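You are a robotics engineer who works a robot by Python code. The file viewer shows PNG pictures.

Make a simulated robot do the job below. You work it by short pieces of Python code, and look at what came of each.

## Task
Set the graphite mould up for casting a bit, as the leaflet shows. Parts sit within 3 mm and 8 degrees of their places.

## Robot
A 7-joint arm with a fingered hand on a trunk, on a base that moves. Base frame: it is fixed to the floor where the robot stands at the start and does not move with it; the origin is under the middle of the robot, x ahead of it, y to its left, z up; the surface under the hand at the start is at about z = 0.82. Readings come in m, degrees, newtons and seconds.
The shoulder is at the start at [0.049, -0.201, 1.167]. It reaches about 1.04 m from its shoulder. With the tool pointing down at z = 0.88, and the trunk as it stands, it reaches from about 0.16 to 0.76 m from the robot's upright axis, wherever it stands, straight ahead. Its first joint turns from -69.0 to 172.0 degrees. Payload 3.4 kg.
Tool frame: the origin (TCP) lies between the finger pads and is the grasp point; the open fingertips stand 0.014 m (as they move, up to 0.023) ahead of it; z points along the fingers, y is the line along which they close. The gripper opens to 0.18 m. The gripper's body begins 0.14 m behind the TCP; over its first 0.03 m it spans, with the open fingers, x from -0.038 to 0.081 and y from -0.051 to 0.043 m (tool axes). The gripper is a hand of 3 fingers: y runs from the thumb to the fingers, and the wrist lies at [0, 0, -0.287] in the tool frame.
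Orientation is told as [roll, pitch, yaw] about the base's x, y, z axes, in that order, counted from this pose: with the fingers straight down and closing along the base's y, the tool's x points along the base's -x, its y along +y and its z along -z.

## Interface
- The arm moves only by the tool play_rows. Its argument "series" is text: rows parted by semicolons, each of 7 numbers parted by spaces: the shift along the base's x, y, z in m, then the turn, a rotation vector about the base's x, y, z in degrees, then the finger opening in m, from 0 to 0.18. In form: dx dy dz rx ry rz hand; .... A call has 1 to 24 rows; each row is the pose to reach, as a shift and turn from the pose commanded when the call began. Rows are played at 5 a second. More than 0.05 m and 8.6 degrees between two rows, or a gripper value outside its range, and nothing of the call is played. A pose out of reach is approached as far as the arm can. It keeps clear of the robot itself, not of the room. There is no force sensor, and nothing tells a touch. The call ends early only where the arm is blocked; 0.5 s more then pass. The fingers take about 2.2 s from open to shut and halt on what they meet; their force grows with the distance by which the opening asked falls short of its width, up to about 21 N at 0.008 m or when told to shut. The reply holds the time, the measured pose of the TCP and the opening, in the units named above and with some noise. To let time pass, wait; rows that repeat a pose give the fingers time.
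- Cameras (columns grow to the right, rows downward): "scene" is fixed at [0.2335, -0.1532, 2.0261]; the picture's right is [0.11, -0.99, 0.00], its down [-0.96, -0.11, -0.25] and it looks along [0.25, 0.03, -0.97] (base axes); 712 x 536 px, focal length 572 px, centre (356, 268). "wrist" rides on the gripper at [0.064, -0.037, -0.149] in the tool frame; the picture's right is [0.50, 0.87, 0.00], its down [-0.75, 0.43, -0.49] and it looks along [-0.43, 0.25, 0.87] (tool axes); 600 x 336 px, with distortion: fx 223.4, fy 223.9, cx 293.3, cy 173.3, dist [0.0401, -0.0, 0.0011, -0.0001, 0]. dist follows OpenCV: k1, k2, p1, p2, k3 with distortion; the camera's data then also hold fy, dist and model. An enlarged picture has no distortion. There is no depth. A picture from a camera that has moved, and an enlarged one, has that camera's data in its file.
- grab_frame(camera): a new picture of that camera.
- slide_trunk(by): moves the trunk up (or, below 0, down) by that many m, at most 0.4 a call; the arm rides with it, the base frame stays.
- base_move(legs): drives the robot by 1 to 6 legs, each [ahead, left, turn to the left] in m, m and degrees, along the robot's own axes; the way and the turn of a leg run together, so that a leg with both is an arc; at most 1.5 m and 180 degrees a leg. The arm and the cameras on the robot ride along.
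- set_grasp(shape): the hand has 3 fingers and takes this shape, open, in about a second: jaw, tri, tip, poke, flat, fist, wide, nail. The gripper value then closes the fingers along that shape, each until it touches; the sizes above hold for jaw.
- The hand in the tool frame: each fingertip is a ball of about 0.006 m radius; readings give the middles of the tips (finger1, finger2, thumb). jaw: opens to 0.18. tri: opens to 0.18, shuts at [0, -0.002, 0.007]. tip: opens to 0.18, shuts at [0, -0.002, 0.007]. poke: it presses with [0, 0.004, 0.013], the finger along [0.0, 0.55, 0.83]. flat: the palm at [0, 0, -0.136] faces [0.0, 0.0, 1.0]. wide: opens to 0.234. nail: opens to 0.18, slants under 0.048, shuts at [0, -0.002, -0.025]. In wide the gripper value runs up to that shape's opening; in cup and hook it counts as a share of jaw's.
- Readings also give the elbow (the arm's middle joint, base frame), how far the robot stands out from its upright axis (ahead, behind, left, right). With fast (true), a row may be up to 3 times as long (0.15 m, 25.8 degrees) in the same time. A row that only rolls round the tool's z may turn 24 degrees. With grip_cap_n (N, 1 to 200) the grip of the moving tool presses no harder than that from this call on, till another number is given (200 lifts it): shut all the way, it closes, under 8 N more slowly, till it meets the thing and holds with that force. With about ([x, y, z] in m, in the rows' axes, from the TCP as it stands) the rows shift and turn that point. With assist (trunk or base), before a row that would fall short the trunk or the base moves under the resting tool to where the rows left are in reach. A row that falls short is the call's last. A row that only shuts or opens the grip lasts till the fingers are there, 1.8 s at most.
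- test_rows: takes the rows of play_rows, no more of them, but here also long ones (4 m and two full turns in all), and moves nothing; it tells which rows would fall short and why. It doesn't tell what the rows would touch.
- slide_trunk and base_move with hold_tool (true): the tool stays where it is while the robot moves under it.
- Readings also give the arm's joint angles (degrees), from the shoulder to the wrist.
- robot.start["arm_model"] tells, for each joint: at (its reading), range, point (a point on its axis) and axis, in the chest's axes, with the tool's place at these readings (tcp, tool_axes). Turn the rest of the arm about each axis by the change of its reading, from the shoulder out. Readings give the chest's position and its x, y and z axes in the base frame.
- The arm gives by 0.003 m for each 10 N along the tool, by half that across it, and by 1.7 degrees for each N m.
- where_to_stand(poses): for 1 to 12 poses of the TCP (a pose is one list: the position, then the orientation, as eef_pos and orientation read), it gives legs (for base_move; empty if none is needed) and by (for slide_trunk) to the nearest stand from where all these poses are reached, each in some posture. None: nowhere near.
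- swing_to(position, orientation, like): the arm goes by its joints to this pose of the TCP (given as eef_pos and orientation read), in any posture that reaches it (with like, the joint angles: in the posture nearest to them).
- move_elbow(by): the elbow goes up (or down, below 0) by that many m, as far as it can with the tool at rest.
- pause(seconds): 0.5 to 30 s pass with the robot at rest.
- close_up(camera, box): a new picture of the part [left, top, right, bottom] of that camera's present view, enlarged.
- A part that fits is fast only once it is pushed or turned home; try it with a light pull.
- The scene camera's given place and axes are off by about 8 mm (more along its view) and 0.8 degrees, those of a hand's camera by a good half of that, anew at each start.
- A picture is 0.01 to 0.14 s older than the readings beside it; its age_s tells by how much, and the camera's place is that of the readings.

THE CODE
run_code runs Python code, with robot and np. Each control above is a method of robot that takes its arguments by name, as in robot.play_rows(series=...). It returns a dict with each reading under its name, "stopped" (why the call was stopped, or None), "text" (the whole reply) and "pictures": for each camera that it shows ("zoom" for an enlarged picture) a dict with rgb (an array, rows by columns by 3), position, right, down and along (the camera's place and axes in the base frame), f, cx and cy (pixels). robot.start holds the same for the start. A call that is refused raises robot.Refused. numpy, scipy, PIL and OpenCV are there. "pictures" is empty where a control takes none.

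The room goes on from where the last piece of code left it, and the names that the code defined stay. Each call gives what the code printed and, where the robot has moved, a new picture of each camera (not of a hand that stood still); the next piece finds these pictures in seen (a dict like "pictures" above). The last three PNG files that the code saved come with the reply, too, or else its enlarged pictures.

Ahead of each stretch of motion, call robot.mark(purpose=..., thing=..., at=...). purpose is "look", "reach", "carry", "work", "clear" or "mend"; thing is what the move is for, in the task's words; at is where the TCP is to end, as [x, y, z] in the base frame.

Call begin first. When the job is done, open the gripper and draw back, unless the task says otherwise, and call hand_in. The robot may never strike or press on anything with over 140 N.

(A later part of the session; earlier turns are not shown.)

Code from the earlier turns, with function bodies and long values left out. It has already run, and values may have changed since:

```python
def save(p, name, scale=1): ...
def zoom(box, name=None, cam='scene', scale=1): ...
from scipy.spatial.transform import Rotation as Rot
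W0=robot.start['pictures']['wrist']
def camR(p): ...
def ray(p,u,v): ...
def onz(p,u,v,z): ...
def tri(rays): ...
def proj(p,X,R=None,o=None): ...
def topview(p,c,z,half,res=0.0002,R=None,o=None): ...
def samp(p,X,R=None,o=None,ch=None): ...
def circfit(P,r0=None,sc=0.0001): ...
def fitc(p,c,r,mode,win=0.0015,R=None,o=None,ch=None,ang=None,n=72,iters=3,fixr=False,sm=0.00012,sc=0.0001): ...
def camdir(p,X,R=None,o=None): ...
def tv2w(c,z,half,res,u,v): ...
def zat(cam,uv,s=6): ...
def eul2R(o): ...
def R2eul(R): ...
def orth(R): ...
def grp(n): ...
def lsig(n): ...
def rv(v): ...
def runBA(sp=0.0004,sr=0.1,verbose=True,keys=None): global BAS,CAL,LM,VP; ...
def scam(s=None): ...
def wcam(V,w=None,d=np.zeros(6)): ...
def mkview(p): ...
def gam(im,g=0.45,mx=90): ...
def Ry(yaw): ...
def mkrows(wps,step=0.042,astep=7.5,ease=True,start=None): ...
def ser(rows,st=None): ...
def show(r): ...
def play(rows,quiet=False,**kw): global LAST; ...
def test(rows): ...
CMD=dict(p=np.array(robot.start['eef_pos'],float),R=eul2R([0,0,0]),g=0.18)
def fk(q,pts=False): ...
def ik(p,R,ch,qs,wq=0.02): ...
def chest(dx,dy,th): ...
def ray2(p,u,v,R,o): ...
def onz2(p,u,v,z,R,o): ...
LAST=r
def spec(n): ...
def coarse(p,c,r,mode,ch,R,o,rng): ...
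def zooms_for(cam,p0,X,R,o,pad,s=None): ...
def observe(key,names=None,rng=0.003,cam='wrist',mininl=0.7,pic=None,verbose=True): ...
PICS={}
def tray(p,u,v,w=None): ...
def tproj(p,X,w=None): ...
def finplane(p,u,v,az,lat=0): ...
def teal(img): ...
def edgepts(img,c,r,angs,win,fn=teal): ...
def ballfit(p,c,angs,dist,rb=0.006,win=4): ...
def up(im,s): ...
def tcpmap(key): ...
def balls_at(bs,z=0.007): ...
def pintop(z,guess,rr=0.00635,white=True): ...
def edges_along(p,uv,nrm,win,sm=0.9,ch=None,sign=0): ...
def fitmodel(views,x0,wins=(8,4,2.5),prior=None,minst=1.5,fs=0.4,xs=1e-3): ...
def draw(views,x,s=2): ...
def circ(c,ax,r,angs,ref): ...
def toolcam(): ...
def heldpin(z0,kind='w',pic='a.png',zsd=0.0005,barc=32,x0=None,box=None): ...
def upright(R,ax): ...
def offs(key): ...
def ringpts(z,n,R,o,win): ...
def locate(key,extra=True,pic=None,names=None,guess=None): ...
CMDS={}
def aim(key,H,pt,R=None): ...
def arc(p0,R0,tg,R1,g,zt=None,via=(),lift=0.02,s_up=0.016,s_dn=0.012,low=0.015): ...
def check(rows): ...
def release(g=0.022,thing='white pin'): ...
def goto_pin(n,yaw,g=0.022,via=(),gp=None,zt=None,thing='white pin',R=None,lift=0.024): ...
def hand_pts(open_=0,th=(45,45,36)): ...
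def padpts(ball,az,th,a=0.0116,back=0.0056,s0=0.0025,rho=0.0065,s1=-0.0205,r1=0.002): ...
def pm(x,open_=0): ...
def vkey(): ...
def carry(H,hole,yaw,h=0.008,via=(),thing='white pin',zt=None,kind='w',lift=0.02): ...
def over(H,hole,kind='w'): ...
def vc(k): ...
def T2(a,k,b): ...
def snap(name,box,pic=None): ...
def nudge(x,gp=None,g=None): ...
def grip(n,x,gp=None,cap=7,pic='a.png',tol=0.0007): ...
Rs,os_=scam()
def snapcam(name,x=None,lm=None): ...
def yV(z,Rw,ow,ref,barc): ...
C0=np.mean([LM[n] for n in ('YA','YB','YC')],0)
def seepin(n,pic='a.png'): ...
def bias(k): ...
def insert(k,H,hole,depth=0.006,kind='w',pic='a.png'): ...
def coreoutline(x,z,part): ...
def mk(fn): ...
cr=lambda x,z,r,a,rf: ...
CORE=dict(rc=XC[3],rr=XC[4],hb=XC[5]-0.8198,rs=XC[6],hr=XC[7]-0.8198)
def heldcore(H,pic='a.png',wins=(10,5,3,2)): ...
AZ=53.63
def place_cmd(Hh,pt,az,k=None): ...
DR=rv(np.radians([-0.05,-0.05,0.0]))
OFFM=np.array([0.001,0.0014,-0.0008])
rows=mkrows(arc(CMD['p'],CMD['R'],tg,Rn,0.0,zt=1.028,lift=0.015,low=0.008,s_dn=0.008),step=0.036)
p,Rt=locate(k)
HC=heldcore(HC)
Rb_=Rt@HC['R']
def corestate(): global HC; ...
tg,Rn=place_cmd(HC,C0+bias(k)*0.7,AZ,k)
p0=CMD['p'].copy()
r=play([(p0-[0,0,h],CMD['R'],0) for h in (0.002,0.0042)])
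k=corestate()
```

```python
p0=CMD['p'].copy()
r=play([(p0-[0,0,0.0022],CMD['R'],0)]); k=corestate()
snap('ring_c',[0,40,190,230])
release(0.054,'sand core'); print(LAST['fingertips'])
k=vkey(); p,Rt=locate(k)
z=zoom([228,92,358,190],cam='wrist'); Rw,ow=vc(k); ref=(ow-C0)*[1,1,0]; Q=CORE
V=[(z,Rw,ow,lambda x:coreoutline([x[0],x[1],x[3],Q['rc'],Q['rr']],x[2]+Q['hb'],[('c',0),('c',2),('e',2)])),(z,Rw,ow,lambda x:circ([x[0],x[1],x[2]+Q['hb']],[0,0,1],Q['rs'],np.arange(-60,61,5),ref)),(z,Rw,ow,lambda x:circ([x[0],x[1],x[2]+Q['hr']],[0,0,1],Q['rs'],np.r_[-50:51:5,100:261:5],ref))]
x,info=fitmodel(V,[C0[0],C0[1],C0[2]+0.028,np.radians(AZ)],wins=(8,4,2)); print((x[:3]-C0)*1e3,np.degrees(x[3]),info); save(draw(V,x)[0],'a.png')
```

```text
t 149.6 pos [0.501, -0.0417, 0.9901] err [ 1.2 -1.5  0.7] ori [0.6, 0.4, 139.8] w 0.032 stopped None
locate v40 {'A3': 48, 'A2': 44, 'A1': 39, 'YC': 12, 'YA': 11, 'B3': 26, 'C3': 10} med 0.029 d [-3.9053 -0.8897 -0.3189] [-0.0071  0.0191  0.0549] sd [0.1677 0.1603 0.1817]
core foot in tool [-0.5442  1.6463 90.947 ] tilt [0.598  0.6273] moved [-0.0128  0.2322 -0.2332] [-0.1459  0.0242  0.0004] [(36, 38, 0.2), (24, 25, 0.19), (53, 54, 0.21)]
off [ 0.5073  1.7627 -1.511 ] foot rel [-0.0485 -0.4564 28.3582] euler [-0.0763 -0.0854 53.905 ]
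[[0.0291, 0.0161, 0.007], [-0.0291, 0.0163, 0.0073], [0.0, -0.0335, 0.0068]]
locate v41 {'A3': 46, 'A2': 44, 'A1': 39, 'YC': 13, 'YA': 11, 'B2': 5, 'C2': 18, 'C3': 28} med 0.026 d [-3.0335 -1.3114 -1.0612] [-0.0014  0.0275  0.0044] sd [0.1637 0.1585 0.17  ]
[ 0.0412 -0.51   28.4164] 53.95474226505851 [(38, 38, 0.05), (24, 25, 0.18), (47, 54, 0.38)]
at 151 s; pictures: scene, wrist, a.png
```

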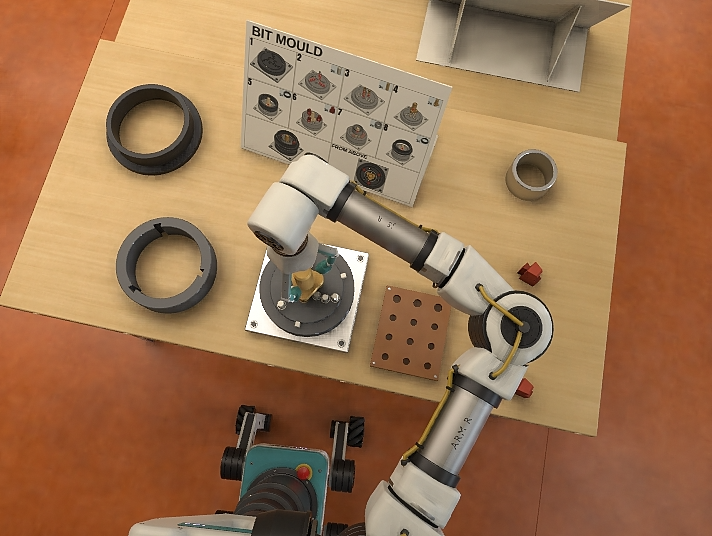

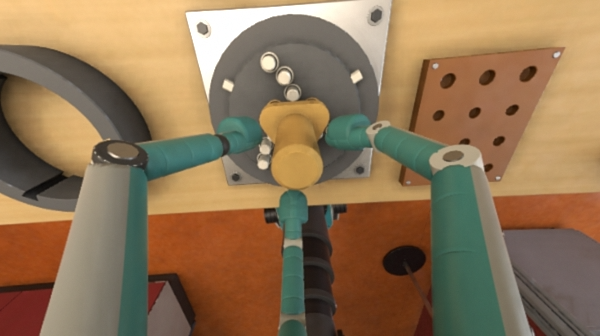

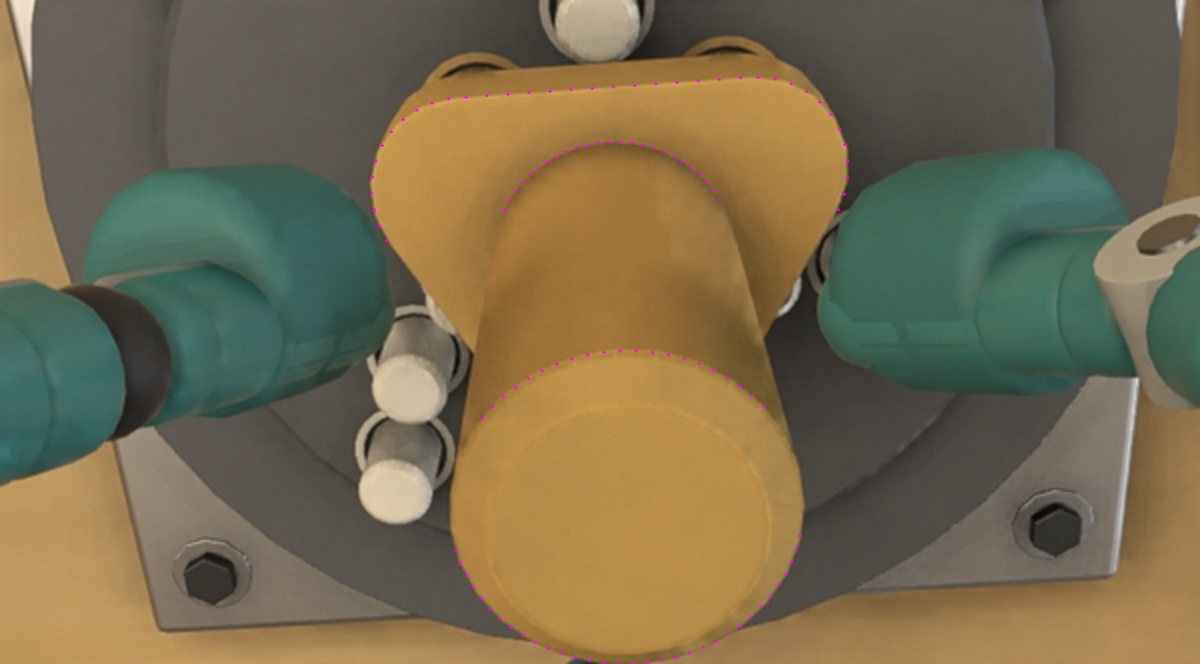

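```python
zr1=zoom([108,210,226,318]); zr2=zoom([0,35,160,215],cam='wrist'); Rw,ow=vc(k); kR=k
save(topview(zr1,(0.513,0.252),0.875,0.11,0.0002,Rs,os_),'a.png'); save(topview(zr2,(0.513,0.252),0.875,0.11,0.0002,Rw,ow),'b.png')
zb1=zoom([205,25,385,125],cam='wrist'); save(topview(zb1,C0,C0[2],0.11,0.0002,Rw,ow),'c.png')
```

```text
at 151 s; pictures: a.png, b.png, c.png
```

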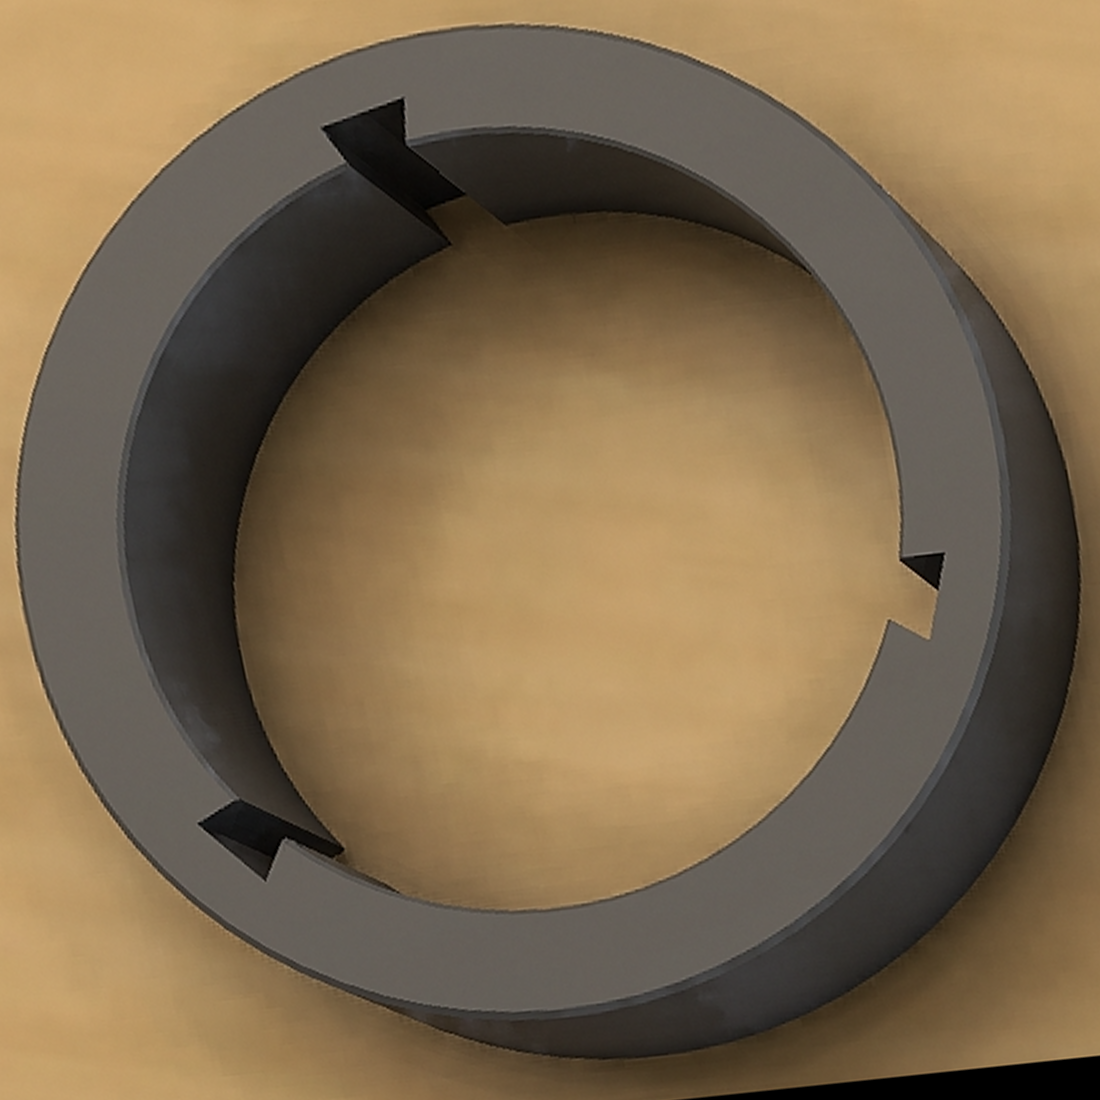

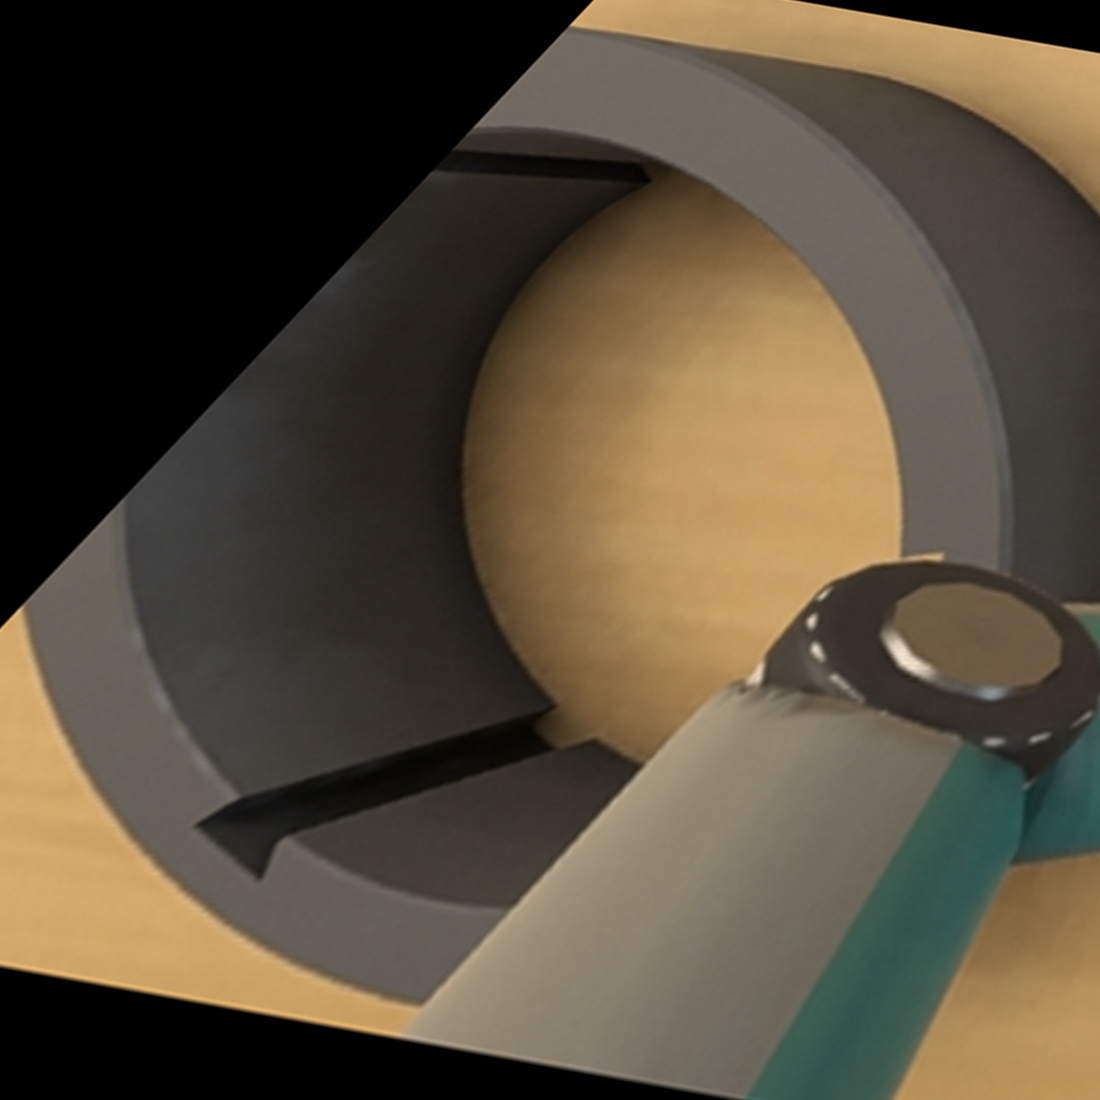

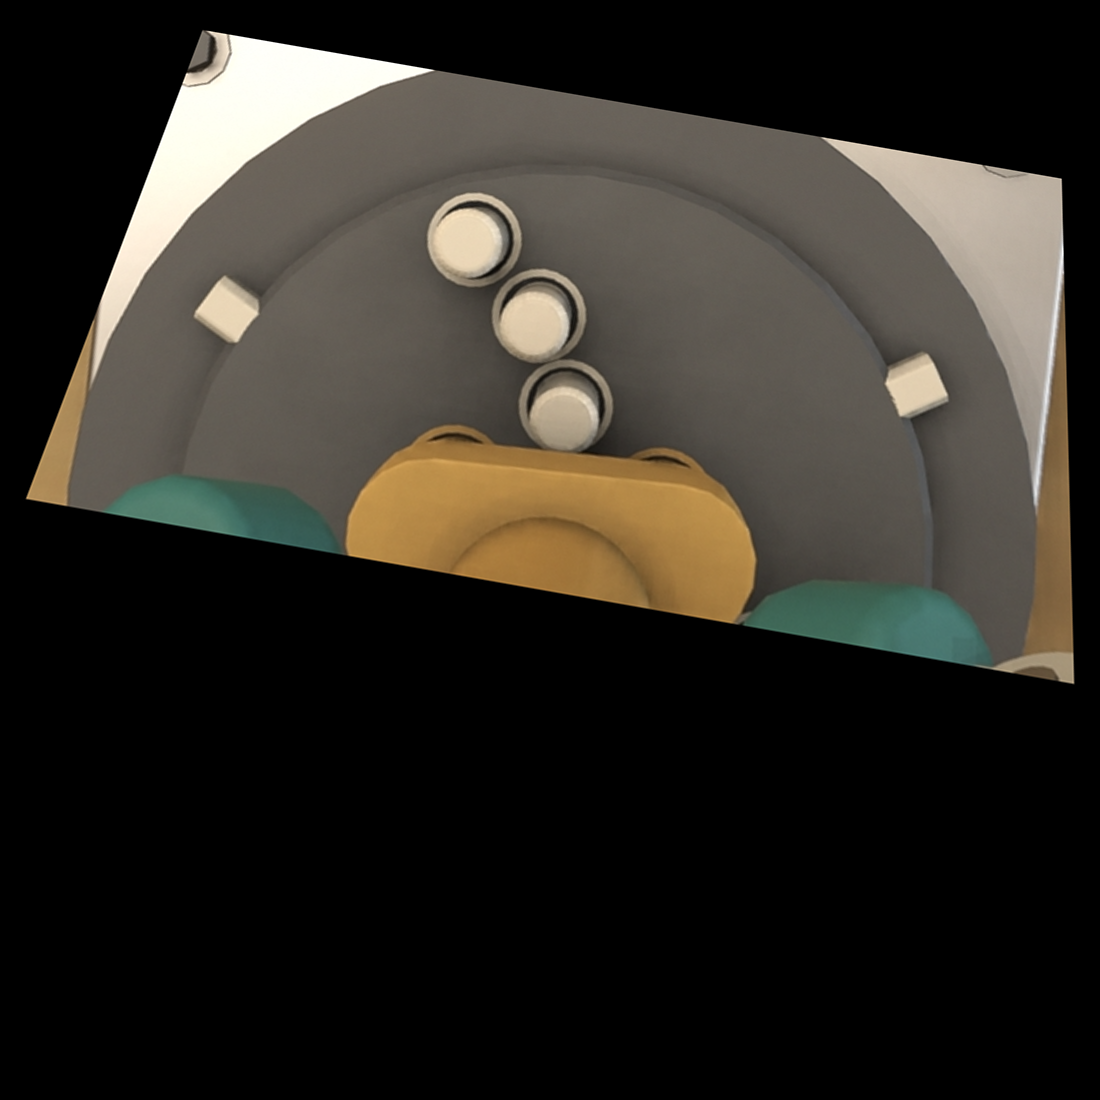

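```python
ring_src=r'''
def seg(a,b,n=10,m=0.12):
    a=np.array(a,float); b=np.array(b,float); u=np.linspace(m,1-m,n)[:,None]; return a+(b-a)*u,np.tile((b-a)/np.linalg.norm(b-a),(n,1))
def cat(L): return np.vstack([l[0] for l in L]),np.vstack([l[1] for l in L])
def slot(c,az,rb,wb,wn,rn=0.0785,sides=(0,1,2),n=8):
    er=np.array([np.cos(az),np.sin(az),0]); el=np.array([-er[1],er[0],0]); c=np.array(c,float)
    P=[c+er*rn-el*wn,c+er*rb-el*wb,c+er*rb+el*wb,c+er*rn+el*wn]
    return cat([seg(P[i],P[i+1],n) for i in sides])
'''
exec(ring_src); Z=[0,0,1]; X1=[1,0,0]; a120=2*np.pi/3
def azof(o,c): return np.degrees(np.arctan2(o[1]-c[1],o[0]-c[0]))
cR=tv2w((0.513,0.252),0.875,0.11,0.0002,513,519); print(cR,azof(os_,cR),azof(ow,cR))
zt0=0.8198
V=[(zr1,Rs,os_,lambda x:circ(x[:3]-[0,0,0.001],Z,x[3],np.arange(-20,130,3),X1)),
   (zr1,Rs,os_,lambda x:circ([x[0],x[1],zt0+0.001],Z,x[3],np.arange(165,310,3),X1)),
   (zr1,Rs,os_,lambda x:circ(x[:3]-[0,0,0.001],Z,x[4],np.r_[165:248:3,272:310:3],X1)),
   (zr1,Rs,os_,lambda x:circ([x[0],x[1],zt0+0.001],Z,x[4],np.r_[-20:8:3,30:125:3],X1)),
   (zr1,Rs,os_,lambda x:cat([slot(x[:3],x[5]+i*a120,*x[6:9]) for i in range(3)])),
   (zr2,Rw,ow,lambda x:circ(x[:3]-[0,0,0.001],Z,x[3],np.arange(105,168,3),X1)),
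   (zr2,Rw,ow,lambda x:circ(x[:3]-[0,0,0.001],Z,x[4],np.arange(272,350,3),X1)),
   (zr2,Rw,ow,lambda x:slot(x[:3],x[5]+a120,*x[6:9]))]
XR,info=fitmodel(V,[*cR,0.0995,0.0778,np.radians(20),0.0864,0.0087,0.0066],wins=(6,3,2)); print(XR*1e3,np.degrees(XR[5]),info)
ims=draw(V,XR); save(ims[0],'a.png')
for uv in [(226,309),(918,385)]:
    q=tv2w(C0,C0[2],0.11,0.0002,*uv); print(azof(q,C0),np.linalg.norm(q-C0))
zk=zoom([332,62,382,92],'b.png',cam='wrist',scale=2); zk2=zoom([283,312,313,336],'c.png')
```

```text
[0.5192 0.2594 0.875 ] -123.86730600806763 -80.76009158093171
[518.7673 259.6387 875.7204  99.4511  77.7143 348.1842  86.6902   8.9057   6.253 ] 19.949485078200123 [(50, 50, 0.18), (49, 49, 0.19), (35, 41, 0.21), (42, 42, 0.19), (71, 72, 0.16), (21, 21, 0.19), (25, 26, 0.2), (24, 24, 0.03)]
53.357127533601954 0.0807606339747281
-65.84998774392433 0.08065953136486725
at 151 s; pictures: a.png, b.png, c.png
```

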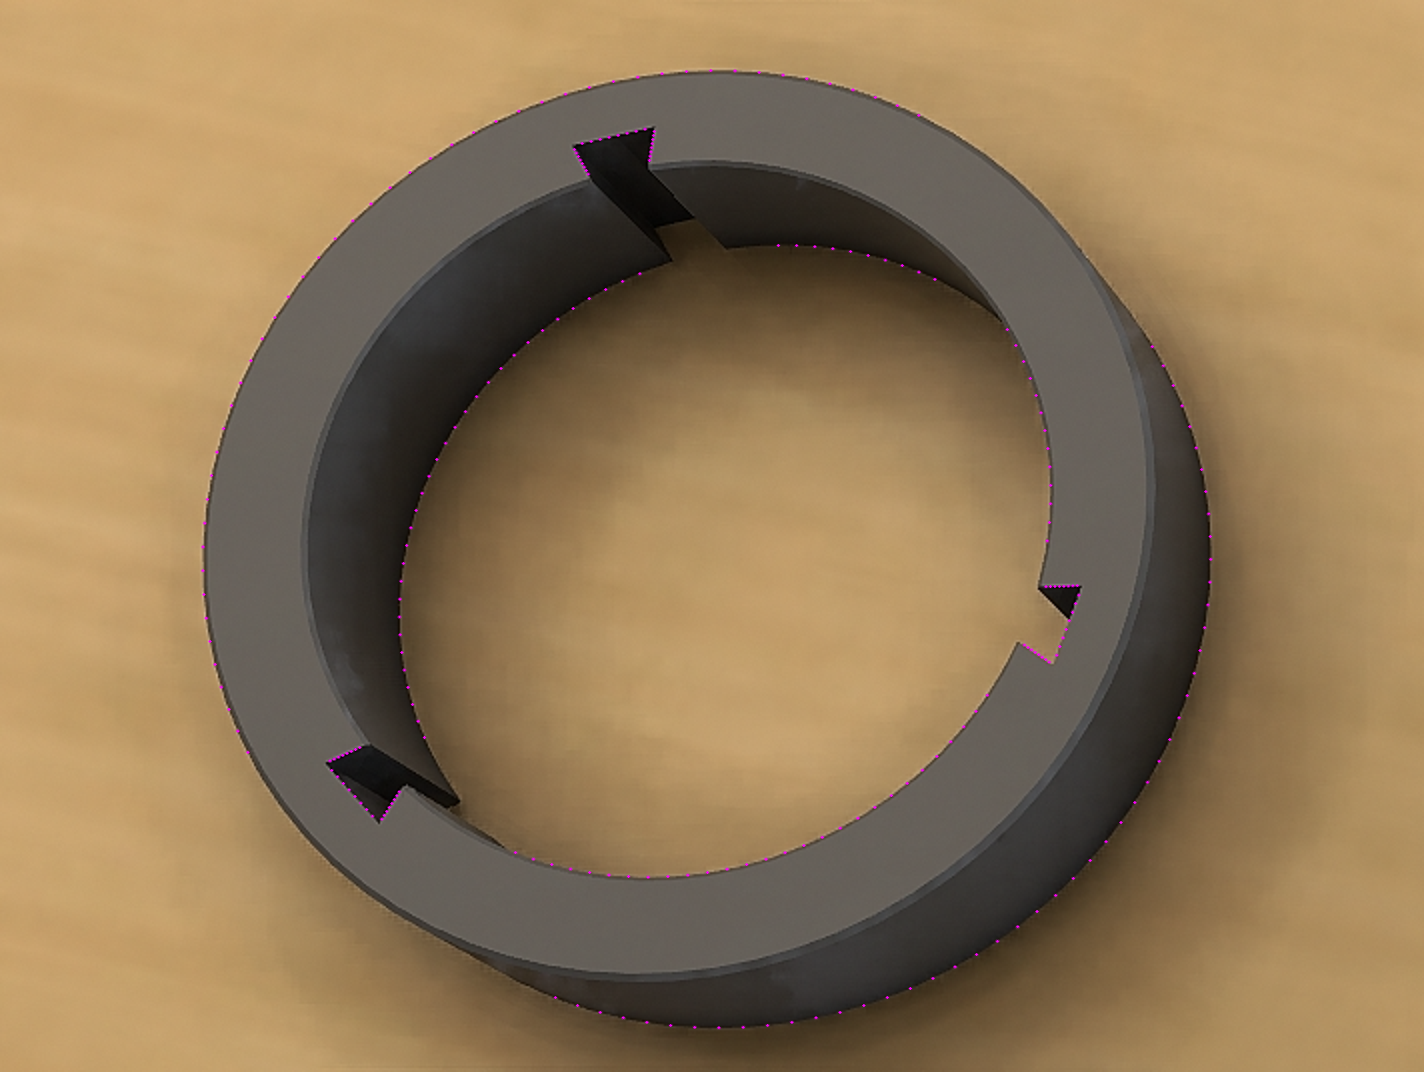

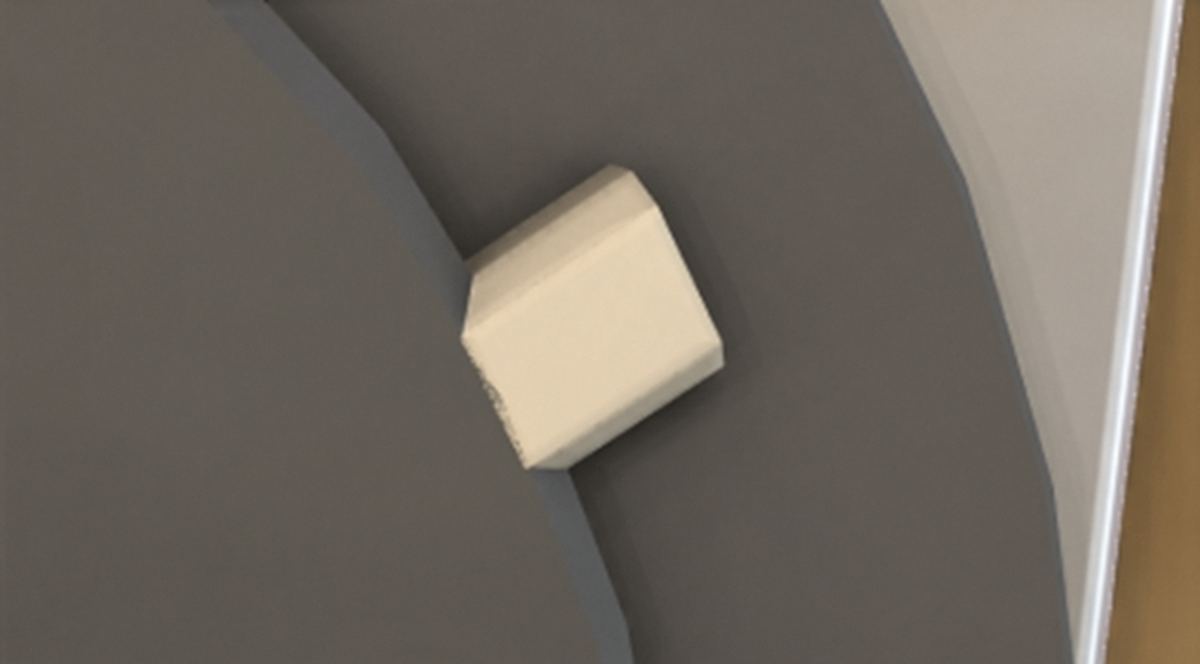

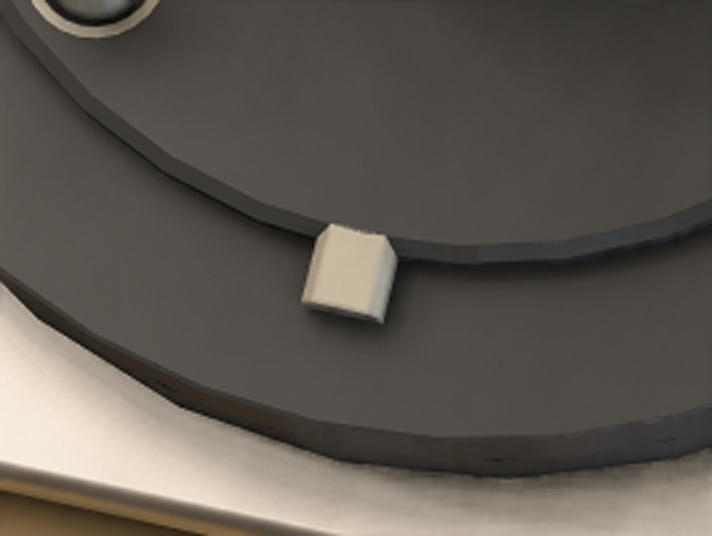

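```python
def finplane0(p,u,v,az,lat=0):
    o_,d=ray(p,u,v); d=toolcam()[0]@(camR(p).T@d); o=toolcam()[1]; er=np.array([np.cos(np.radians(az)),np.sin(np.radians(az)),0]); el=np.array([-er[1],er[0],0])
    t=(lat-o@el)/(d@el); X=o+t*d; return round(float(X@er*1e3),1),round(float(X[2]*1e3),1)
print('open f1 distal',finplane0(W0,457,95,30,-0.0075),'knuckle',finplane0(W0,498,150,30,-0.0085))
print('open th knuckle',finplane0(W0,77,146,-90,0.0095))
pp=PICS['w2']; print('closed f1 distal',finplane0(pp,361,133,30,-0.0075),'knuckle',finplane0(pp,434,160,30,-0.0085),'th',finplane0(pp,140,154,-90,0.0095))
save(np.hstack([up(W0['rgb'][50:200,400:560],4),up(W0['rgb'][50:200,30:190],4)]),'a.png')
for nm,p,yaw in (('ring',(0.5188,0.2596,0.86),105),('ring up',(0.5188,0.2596,1.08),105),('mould up',(0.498,-0.044,1.08),139),('mould',(0.498,-0.044,0.9),139)):
    print(nm,test([(CMD['p']+[0,0,0.04],CMD['R'],0.1),(np.array(p),Ry(yaw),0.1)]).split('\n')[0])
    q,e,m=ik(p,Ry(yaw),(np.array(LAST['chest position']),orth(np.array(LAST['chest axes']).T)),np.array(LAST['joint angles'])); print(np.round(q),round(e,1),round(m))
```

```text
open f1 distal (91.0, -32.4) knuckle (74.8, -79.4)
open th knuckle (76.1, -82.5)
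closed f1 distal (47.4, -22.2) knuckle (60.7, -71.9) th (64.1, -74.5)
ring every row is in reach
[ 93. -13. -96.  54. -88.  84.  52.] 0.0 10
ring up every row is in reach
[ 119.  -15. -103.   48.  -59.   92.   46.] 0.0 8
mould up every row is in reach
[ 126.   31. -107.   94.  -63.   88.   10.] 0.0 27
mould every row is in reach
[ 103.   33. -102.   99.  -84.   81.   16.] 0.0 34
at 151 s; pictures: scene, wrist, a.png
```

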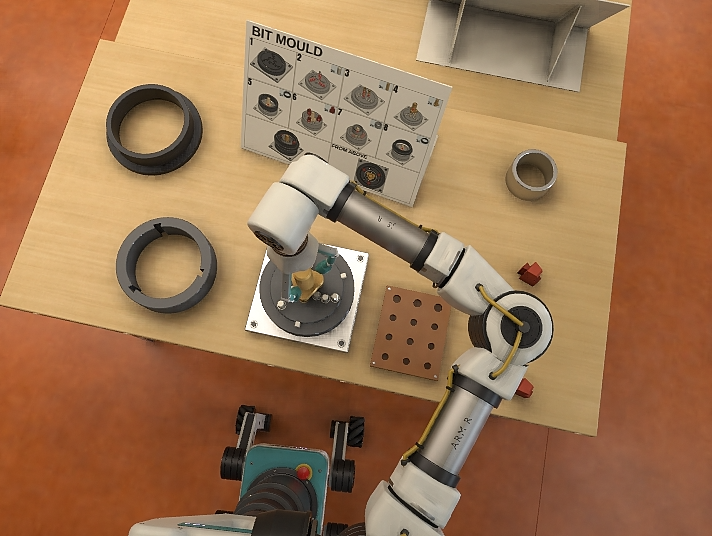

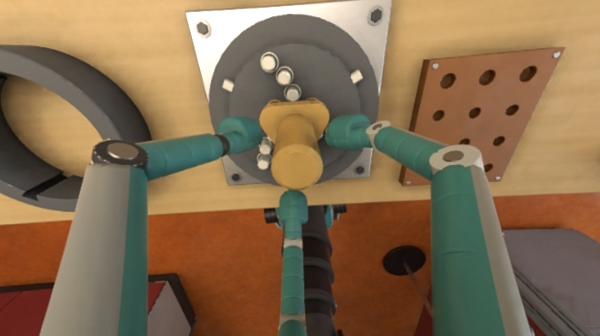

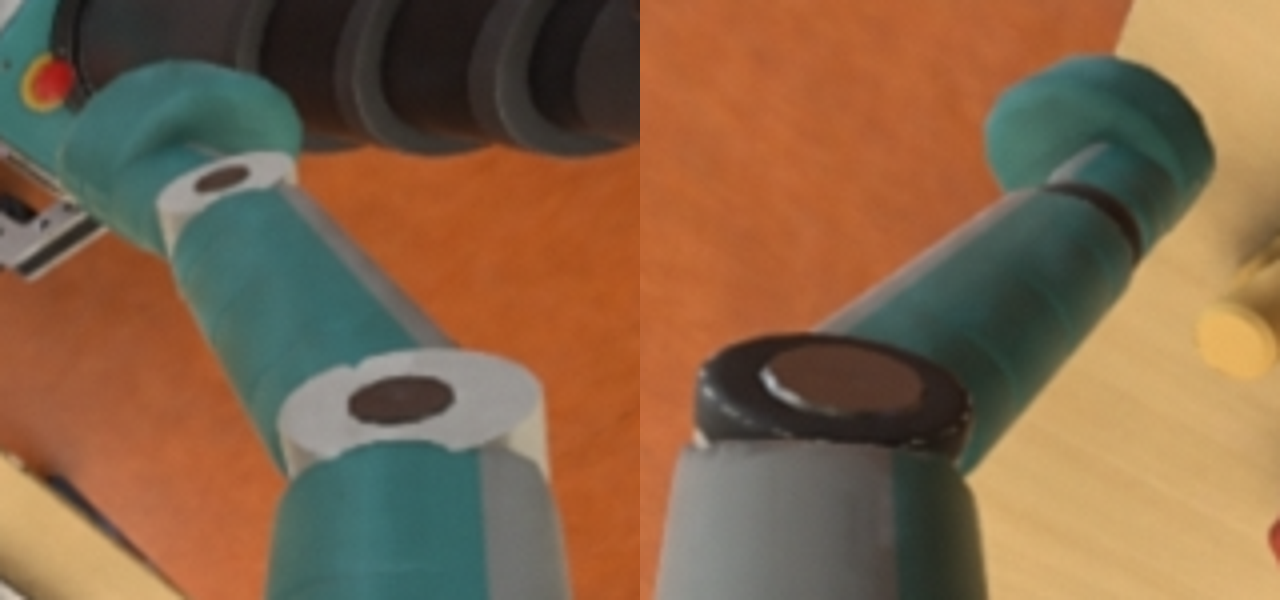

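```python
RINGM=dict(ro=XR[3],ri=XR[4],rb=XR[6],wb=XR[7],wn=XR[8],h=XR[2]-0.8198)
tg=np.array([XR[0],XR[1],0.857])+[0.001,0.0014,-0.0006]; Rn=DR@Ry(170)
robot.mark(purpose='reach',thing='slotted ring',at=tg.tolist())
r=robot.set_grasp(shape='wide'); LAST=r; print(r['text']); CMD['g']=0.234
p0=CMD['p'].copy(); d=(tg-p0)*[1,1,0]; d/=np.linalg.norm(d)
W=[(p0+[0,0,0.03]+d*0.02,CMD['R'],0.234,0.03),(p0+[0,0,0.04]+d*0.07,rv([0,0,0.1])@CMD['R'],0.234),(p0+[0,0,0.04]+d*0.17,rv([0,0,0.3])@CMD['R'],0.23),(tg+[0,0,0.125]-d*0.03,Rn,0.225),(tg+[0,0,0.07],Rn,0.22,0.035),(tg,Rn,0.218,0.022)]
rows=mkrows(W); check(rows); print(len(rows))
```

```text
t: 151.7
eef_pos: [0.5003, -0.0416, 0.988]
orientation: [0.7, 0.4, 139.8]
width: 0.2335
shape: wide
fingertips: [[0.1065, 0.0608, -0.0092], [-0.1067, 0.0617, -0.0093], [0.0002, -0.1235, -0.0093]]
joint angles: [100.1, 30.7, -85.0, 96.5, -84.5, 98.2, 16.6]
elbow: [0.385, -0.3722, 1.23]
trunk travel left (down, up): [-0.295, 0.247]
robot x, y, heading: [-0.0027, 0.0021, -0.1]
stands out: [0.61, 0.256, 0.238, 0.445]
chest position: [0.0267, -0.0032, 1.1924]
chest axes: [[0.997, 0.0003, -0.0768], [0.0, 1.0, 0.0033], [0.0768, -0.0032, 0.997]]
14
at 152 s; pictures: scene, wrist
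```

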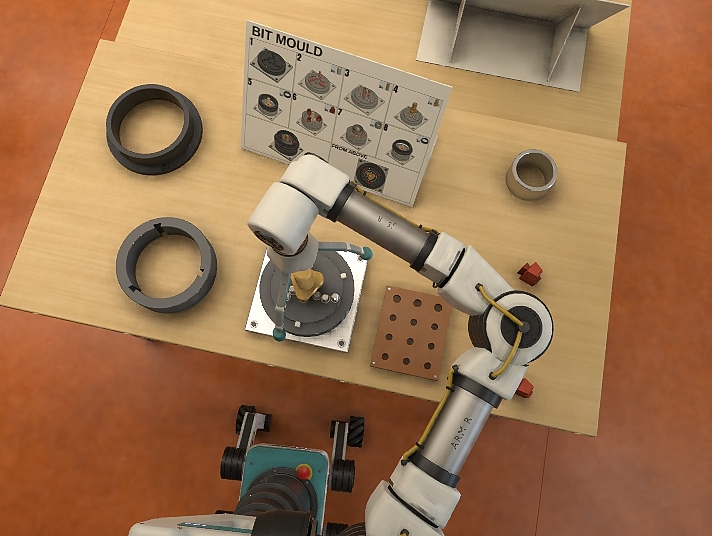

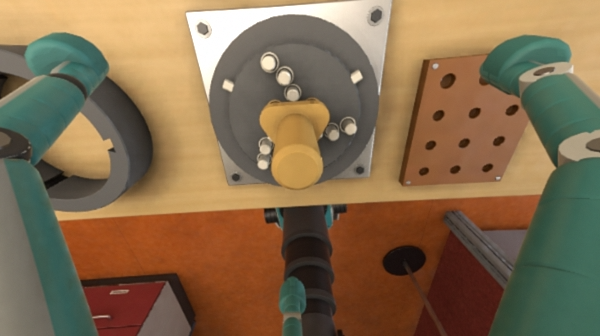

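```python
r=play(rows); print(r['joint angles'],r['fingertips'])
zoom([100,200,240,320],'a.png',scale=1.5)
```

```text
t 155.0 pos [0.5198, 0.2609, 0.8565] err [ 0.  -0.1  0.1] ori [0.0, 0.2, 170.0] w 0.2194 stopped None
[90.9, -14.0, -92.6, 52.8, -92.0, 86.7, -13.2] [[0.1, 0.0575, -0.0065], [-0.1004, 0.0578, -0.0055], [-0.0001, -0.1158, -0.0055]]
at 155 s; pictures: scene, wrist, a.png
```

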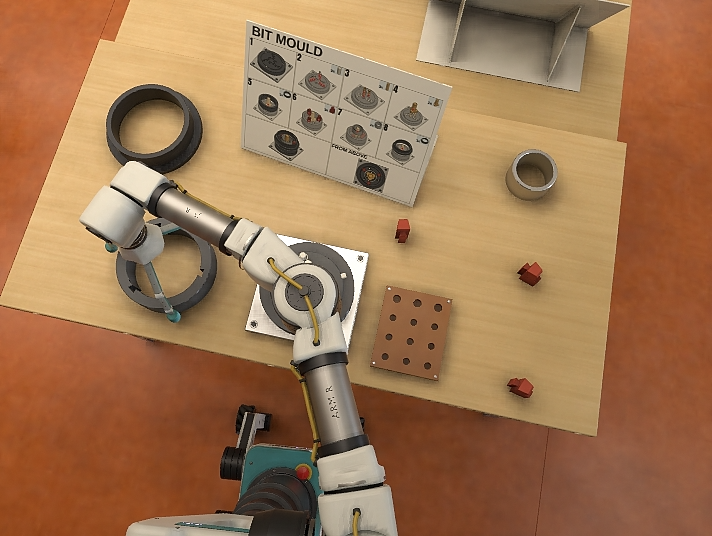

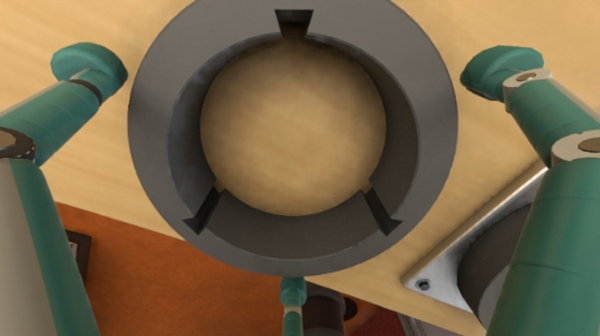

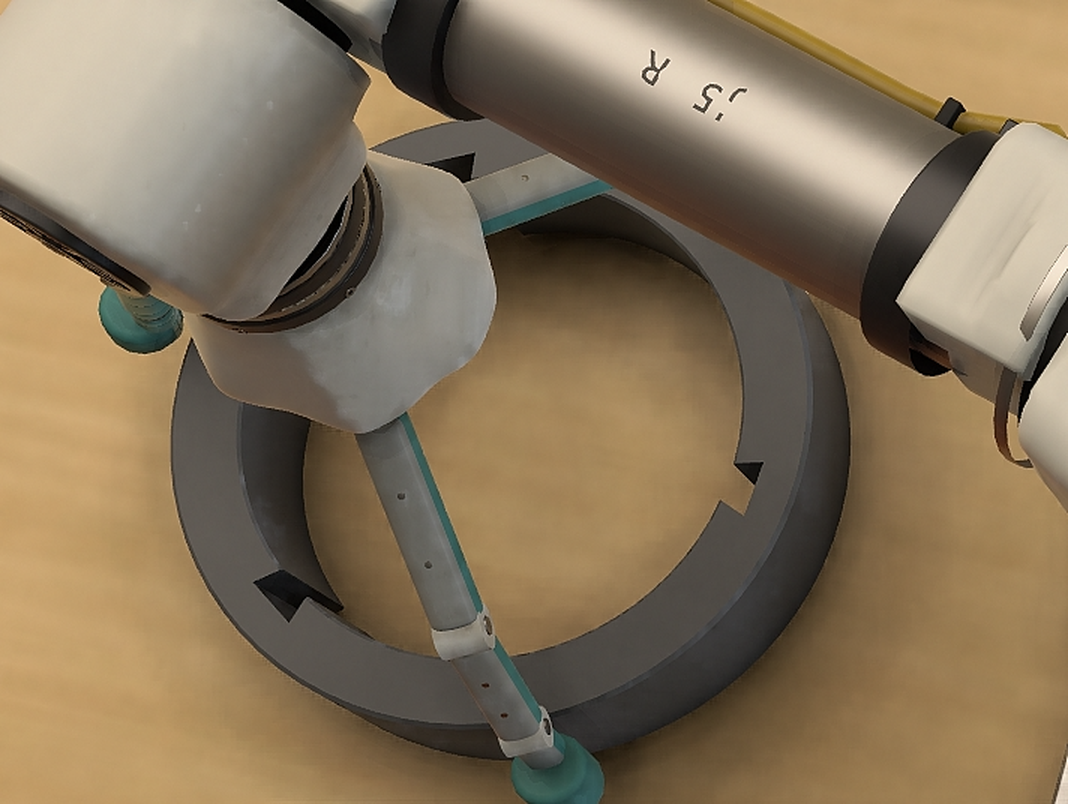

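```python
ring_src+=r'''
def bodyfit(Hh,parts,wins=(10,5,3,2),prior=None,pic='a.png',sc=3.3,cam=None,scale=1):
    """parts: list of (points,tangents) in the body frame; each gets a zoom of its own place"""
    Rc,o=cam or toolcam(); p0=robot.grab_frame(camera='wrist')['pictures']['wrist']
    pose=lambda x:(Hh['p']+x[:3],rv(x[3:6]*10)@Hh['R'])
    def tf(PT):
        def fn(x):
            p,R=pose(x); return PT[0]@R.T+p,PT[1]@R.T
        return fn
    V=[]
    for PT in parts:
        uv=proj(p0,tf(PT)(np.zeros(6))[0],Rc,o); uv=np.clip(uv,0,[600,336]); lo,hi=uv.min(0),uv.max(0); s=min(6,600/(hi[0]-lo[0]+24),336/(hi[1]-lo[1]+24))
        V.append((zat('wrist',(lo+hi)/2,min(s,sc) if sc else s),Rc,o,tf(PT)))
    x,info=fitmodel(V,np.zeros(6),wins=wins,prior=prior); p,R=pose(x)
    if pic:
        ims=draw(V,x,scale); ims+=[ims[0]*0]*(len(ims)%2); save(np.vstack([np.hstack(ims[i:i+2]) for i in range(0,len(ims),2)]),pic)
    print('in tool',p*1e3,'tilt',np.degrees(R[:2,2]),'moved',x[:3]*1e3,np.degrees(x[3:6]*10),info)
    return dict(p=p,R=R)
def ringparts(bottom=True):
    Q=RINGM; h=Q['h']; S=[slot([0,0,h],i*a120,Q['rb'],Q['wb'],Q['wn']) for i in range(3)]
    oc=lambda a:circ([0,0,h-0.001],Z,Q['ro'],a,X1)
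    return [cat([S[0],circ([0,0,h-0.001],Z,Q['ri'],np.r_[-30:-7:2,8:31:2],X1)]),cat([S[1],oc(np.arange(100,165,2))]),cat([S[2],oc(np.arange(195,260,2))]),oc(np.arange(35,95,2)),oc(np.arange(265,325,2))]+([circ([0,0,0.001],Z,Q['ri'],np.arange(132,229,2),X1)] if bottom else [])
'''
exec(ring_src)
Rt=DR.T@CMD['R']; pT=CMD['p']-[0.001,0.0014,-0.0006]
HR=bodyfit(dict(p=Rt.T@(np.r_[XR[:2],0.8198]-pT),R=Rt.T@rv([0,0,XR[5]])),ringparts())
```

```text
in tool [-1.5359 -0.1185 38.0873] tilt [0.4108 0.0795] moved [-1.5359 -0.1185  0.8873] [ 0.0795 -0.4108  0.0028] [(48, 48, 0.2), (54, 57, 0.38), (54, 57, 0.39), (30, 30, 0.22), (30, 30, 0.2), (49, 49, 0.19)]
at 155 s; pictures: a.png
```

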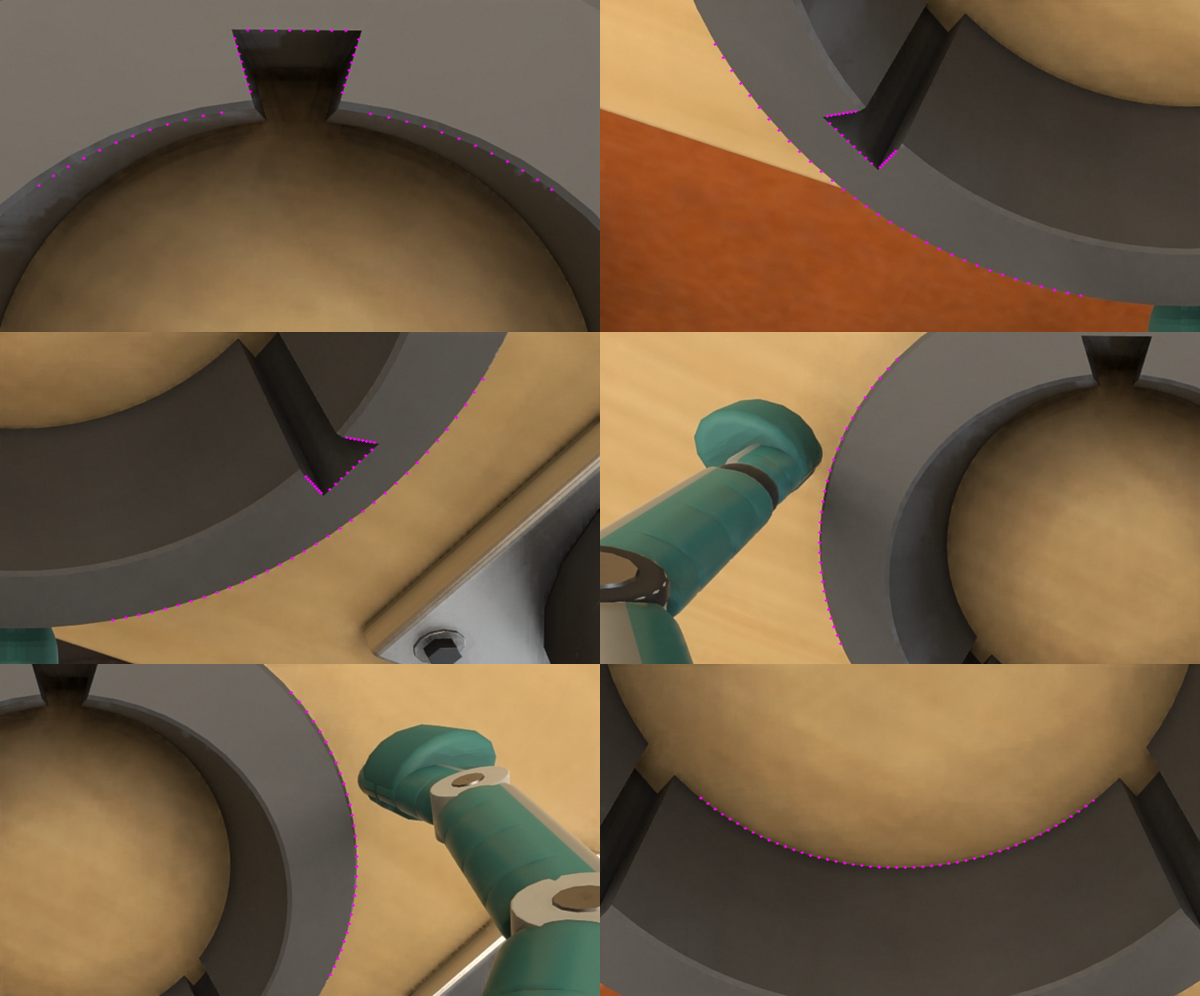

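```python
dt=np.array([-0.0014,0,-0.004]); tg=CMD['p']+CMD['R']@dt
r=play([(tg,CMD['R'],0.212),(tg,CMD['R'],0.207),(tg,CMD['R'],0.17)],grip_cap_n=200); print(r['fingertips'])
HR=bodyfit(dict(p=HR['p']-dt,R=HR['R']),ringparts(),pic=None)
robot.mark(purpose='carry',thing='slotted ring',at=[0.499,-0.043,0.908])
p0=CMD['p'].copy()
r=play([(p0+[0,0,h],CMD['R'],0.17) for h in (0.004,0.011,0.02)]); print(r['fingertips'])
HR=bodyfit(HR,ringparts())
```

```text
t 156.7 pos [0.5178, 0.2636, 0.8615] err [-0.6  2.3  1.1] ori [-0.2, 0.2, 170.3] w 0.2106 stopped None
[[0.0907, 0.0531, 0.0004], [-0.0891, 0.0528, 0.0013], [0.0003, -0.1052, -0.0002]]
in tool [ 0.0293  1.2832 42.9827] tilt [ 0.432  -0.1754] moved [0.1652 1.4017 0.8954] [-0.2557 -0.0211  0.1061] [(48, 48, 0.21), (56, 57, 0.4), (57, 57, 0.4), (29, 30, 0.39), (29, 30, 0.22), (49, 49, 0.18)]
t 157.9 pos [0.5196, 0.2626, 0.8796] err [ 1.2  1.3 -0.8] ori [0.0, 0.2, 170.0] w 0.2105 stopped None
[[0.0907, 0.0531, 0.0004], [-0.0891, 0.0528, 0.0013], [-0.0004, -0.1039, -0.0007]]
in tool [ 0.1526  1.7024 43.8737] tilt [ 0.4038 -0.3956] moved [0.1233 0.4192 0.891 ] [-0.2203  0.0283  0.0187] [(47, 48, 0.2), (57, 57, 0.4), (57, 57, 0.42), (30, 30, 0.21), (28, 30, 0.23), (49, 49, 0.2)]
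at 158 s; pictures: scene, wrist, a.png
```

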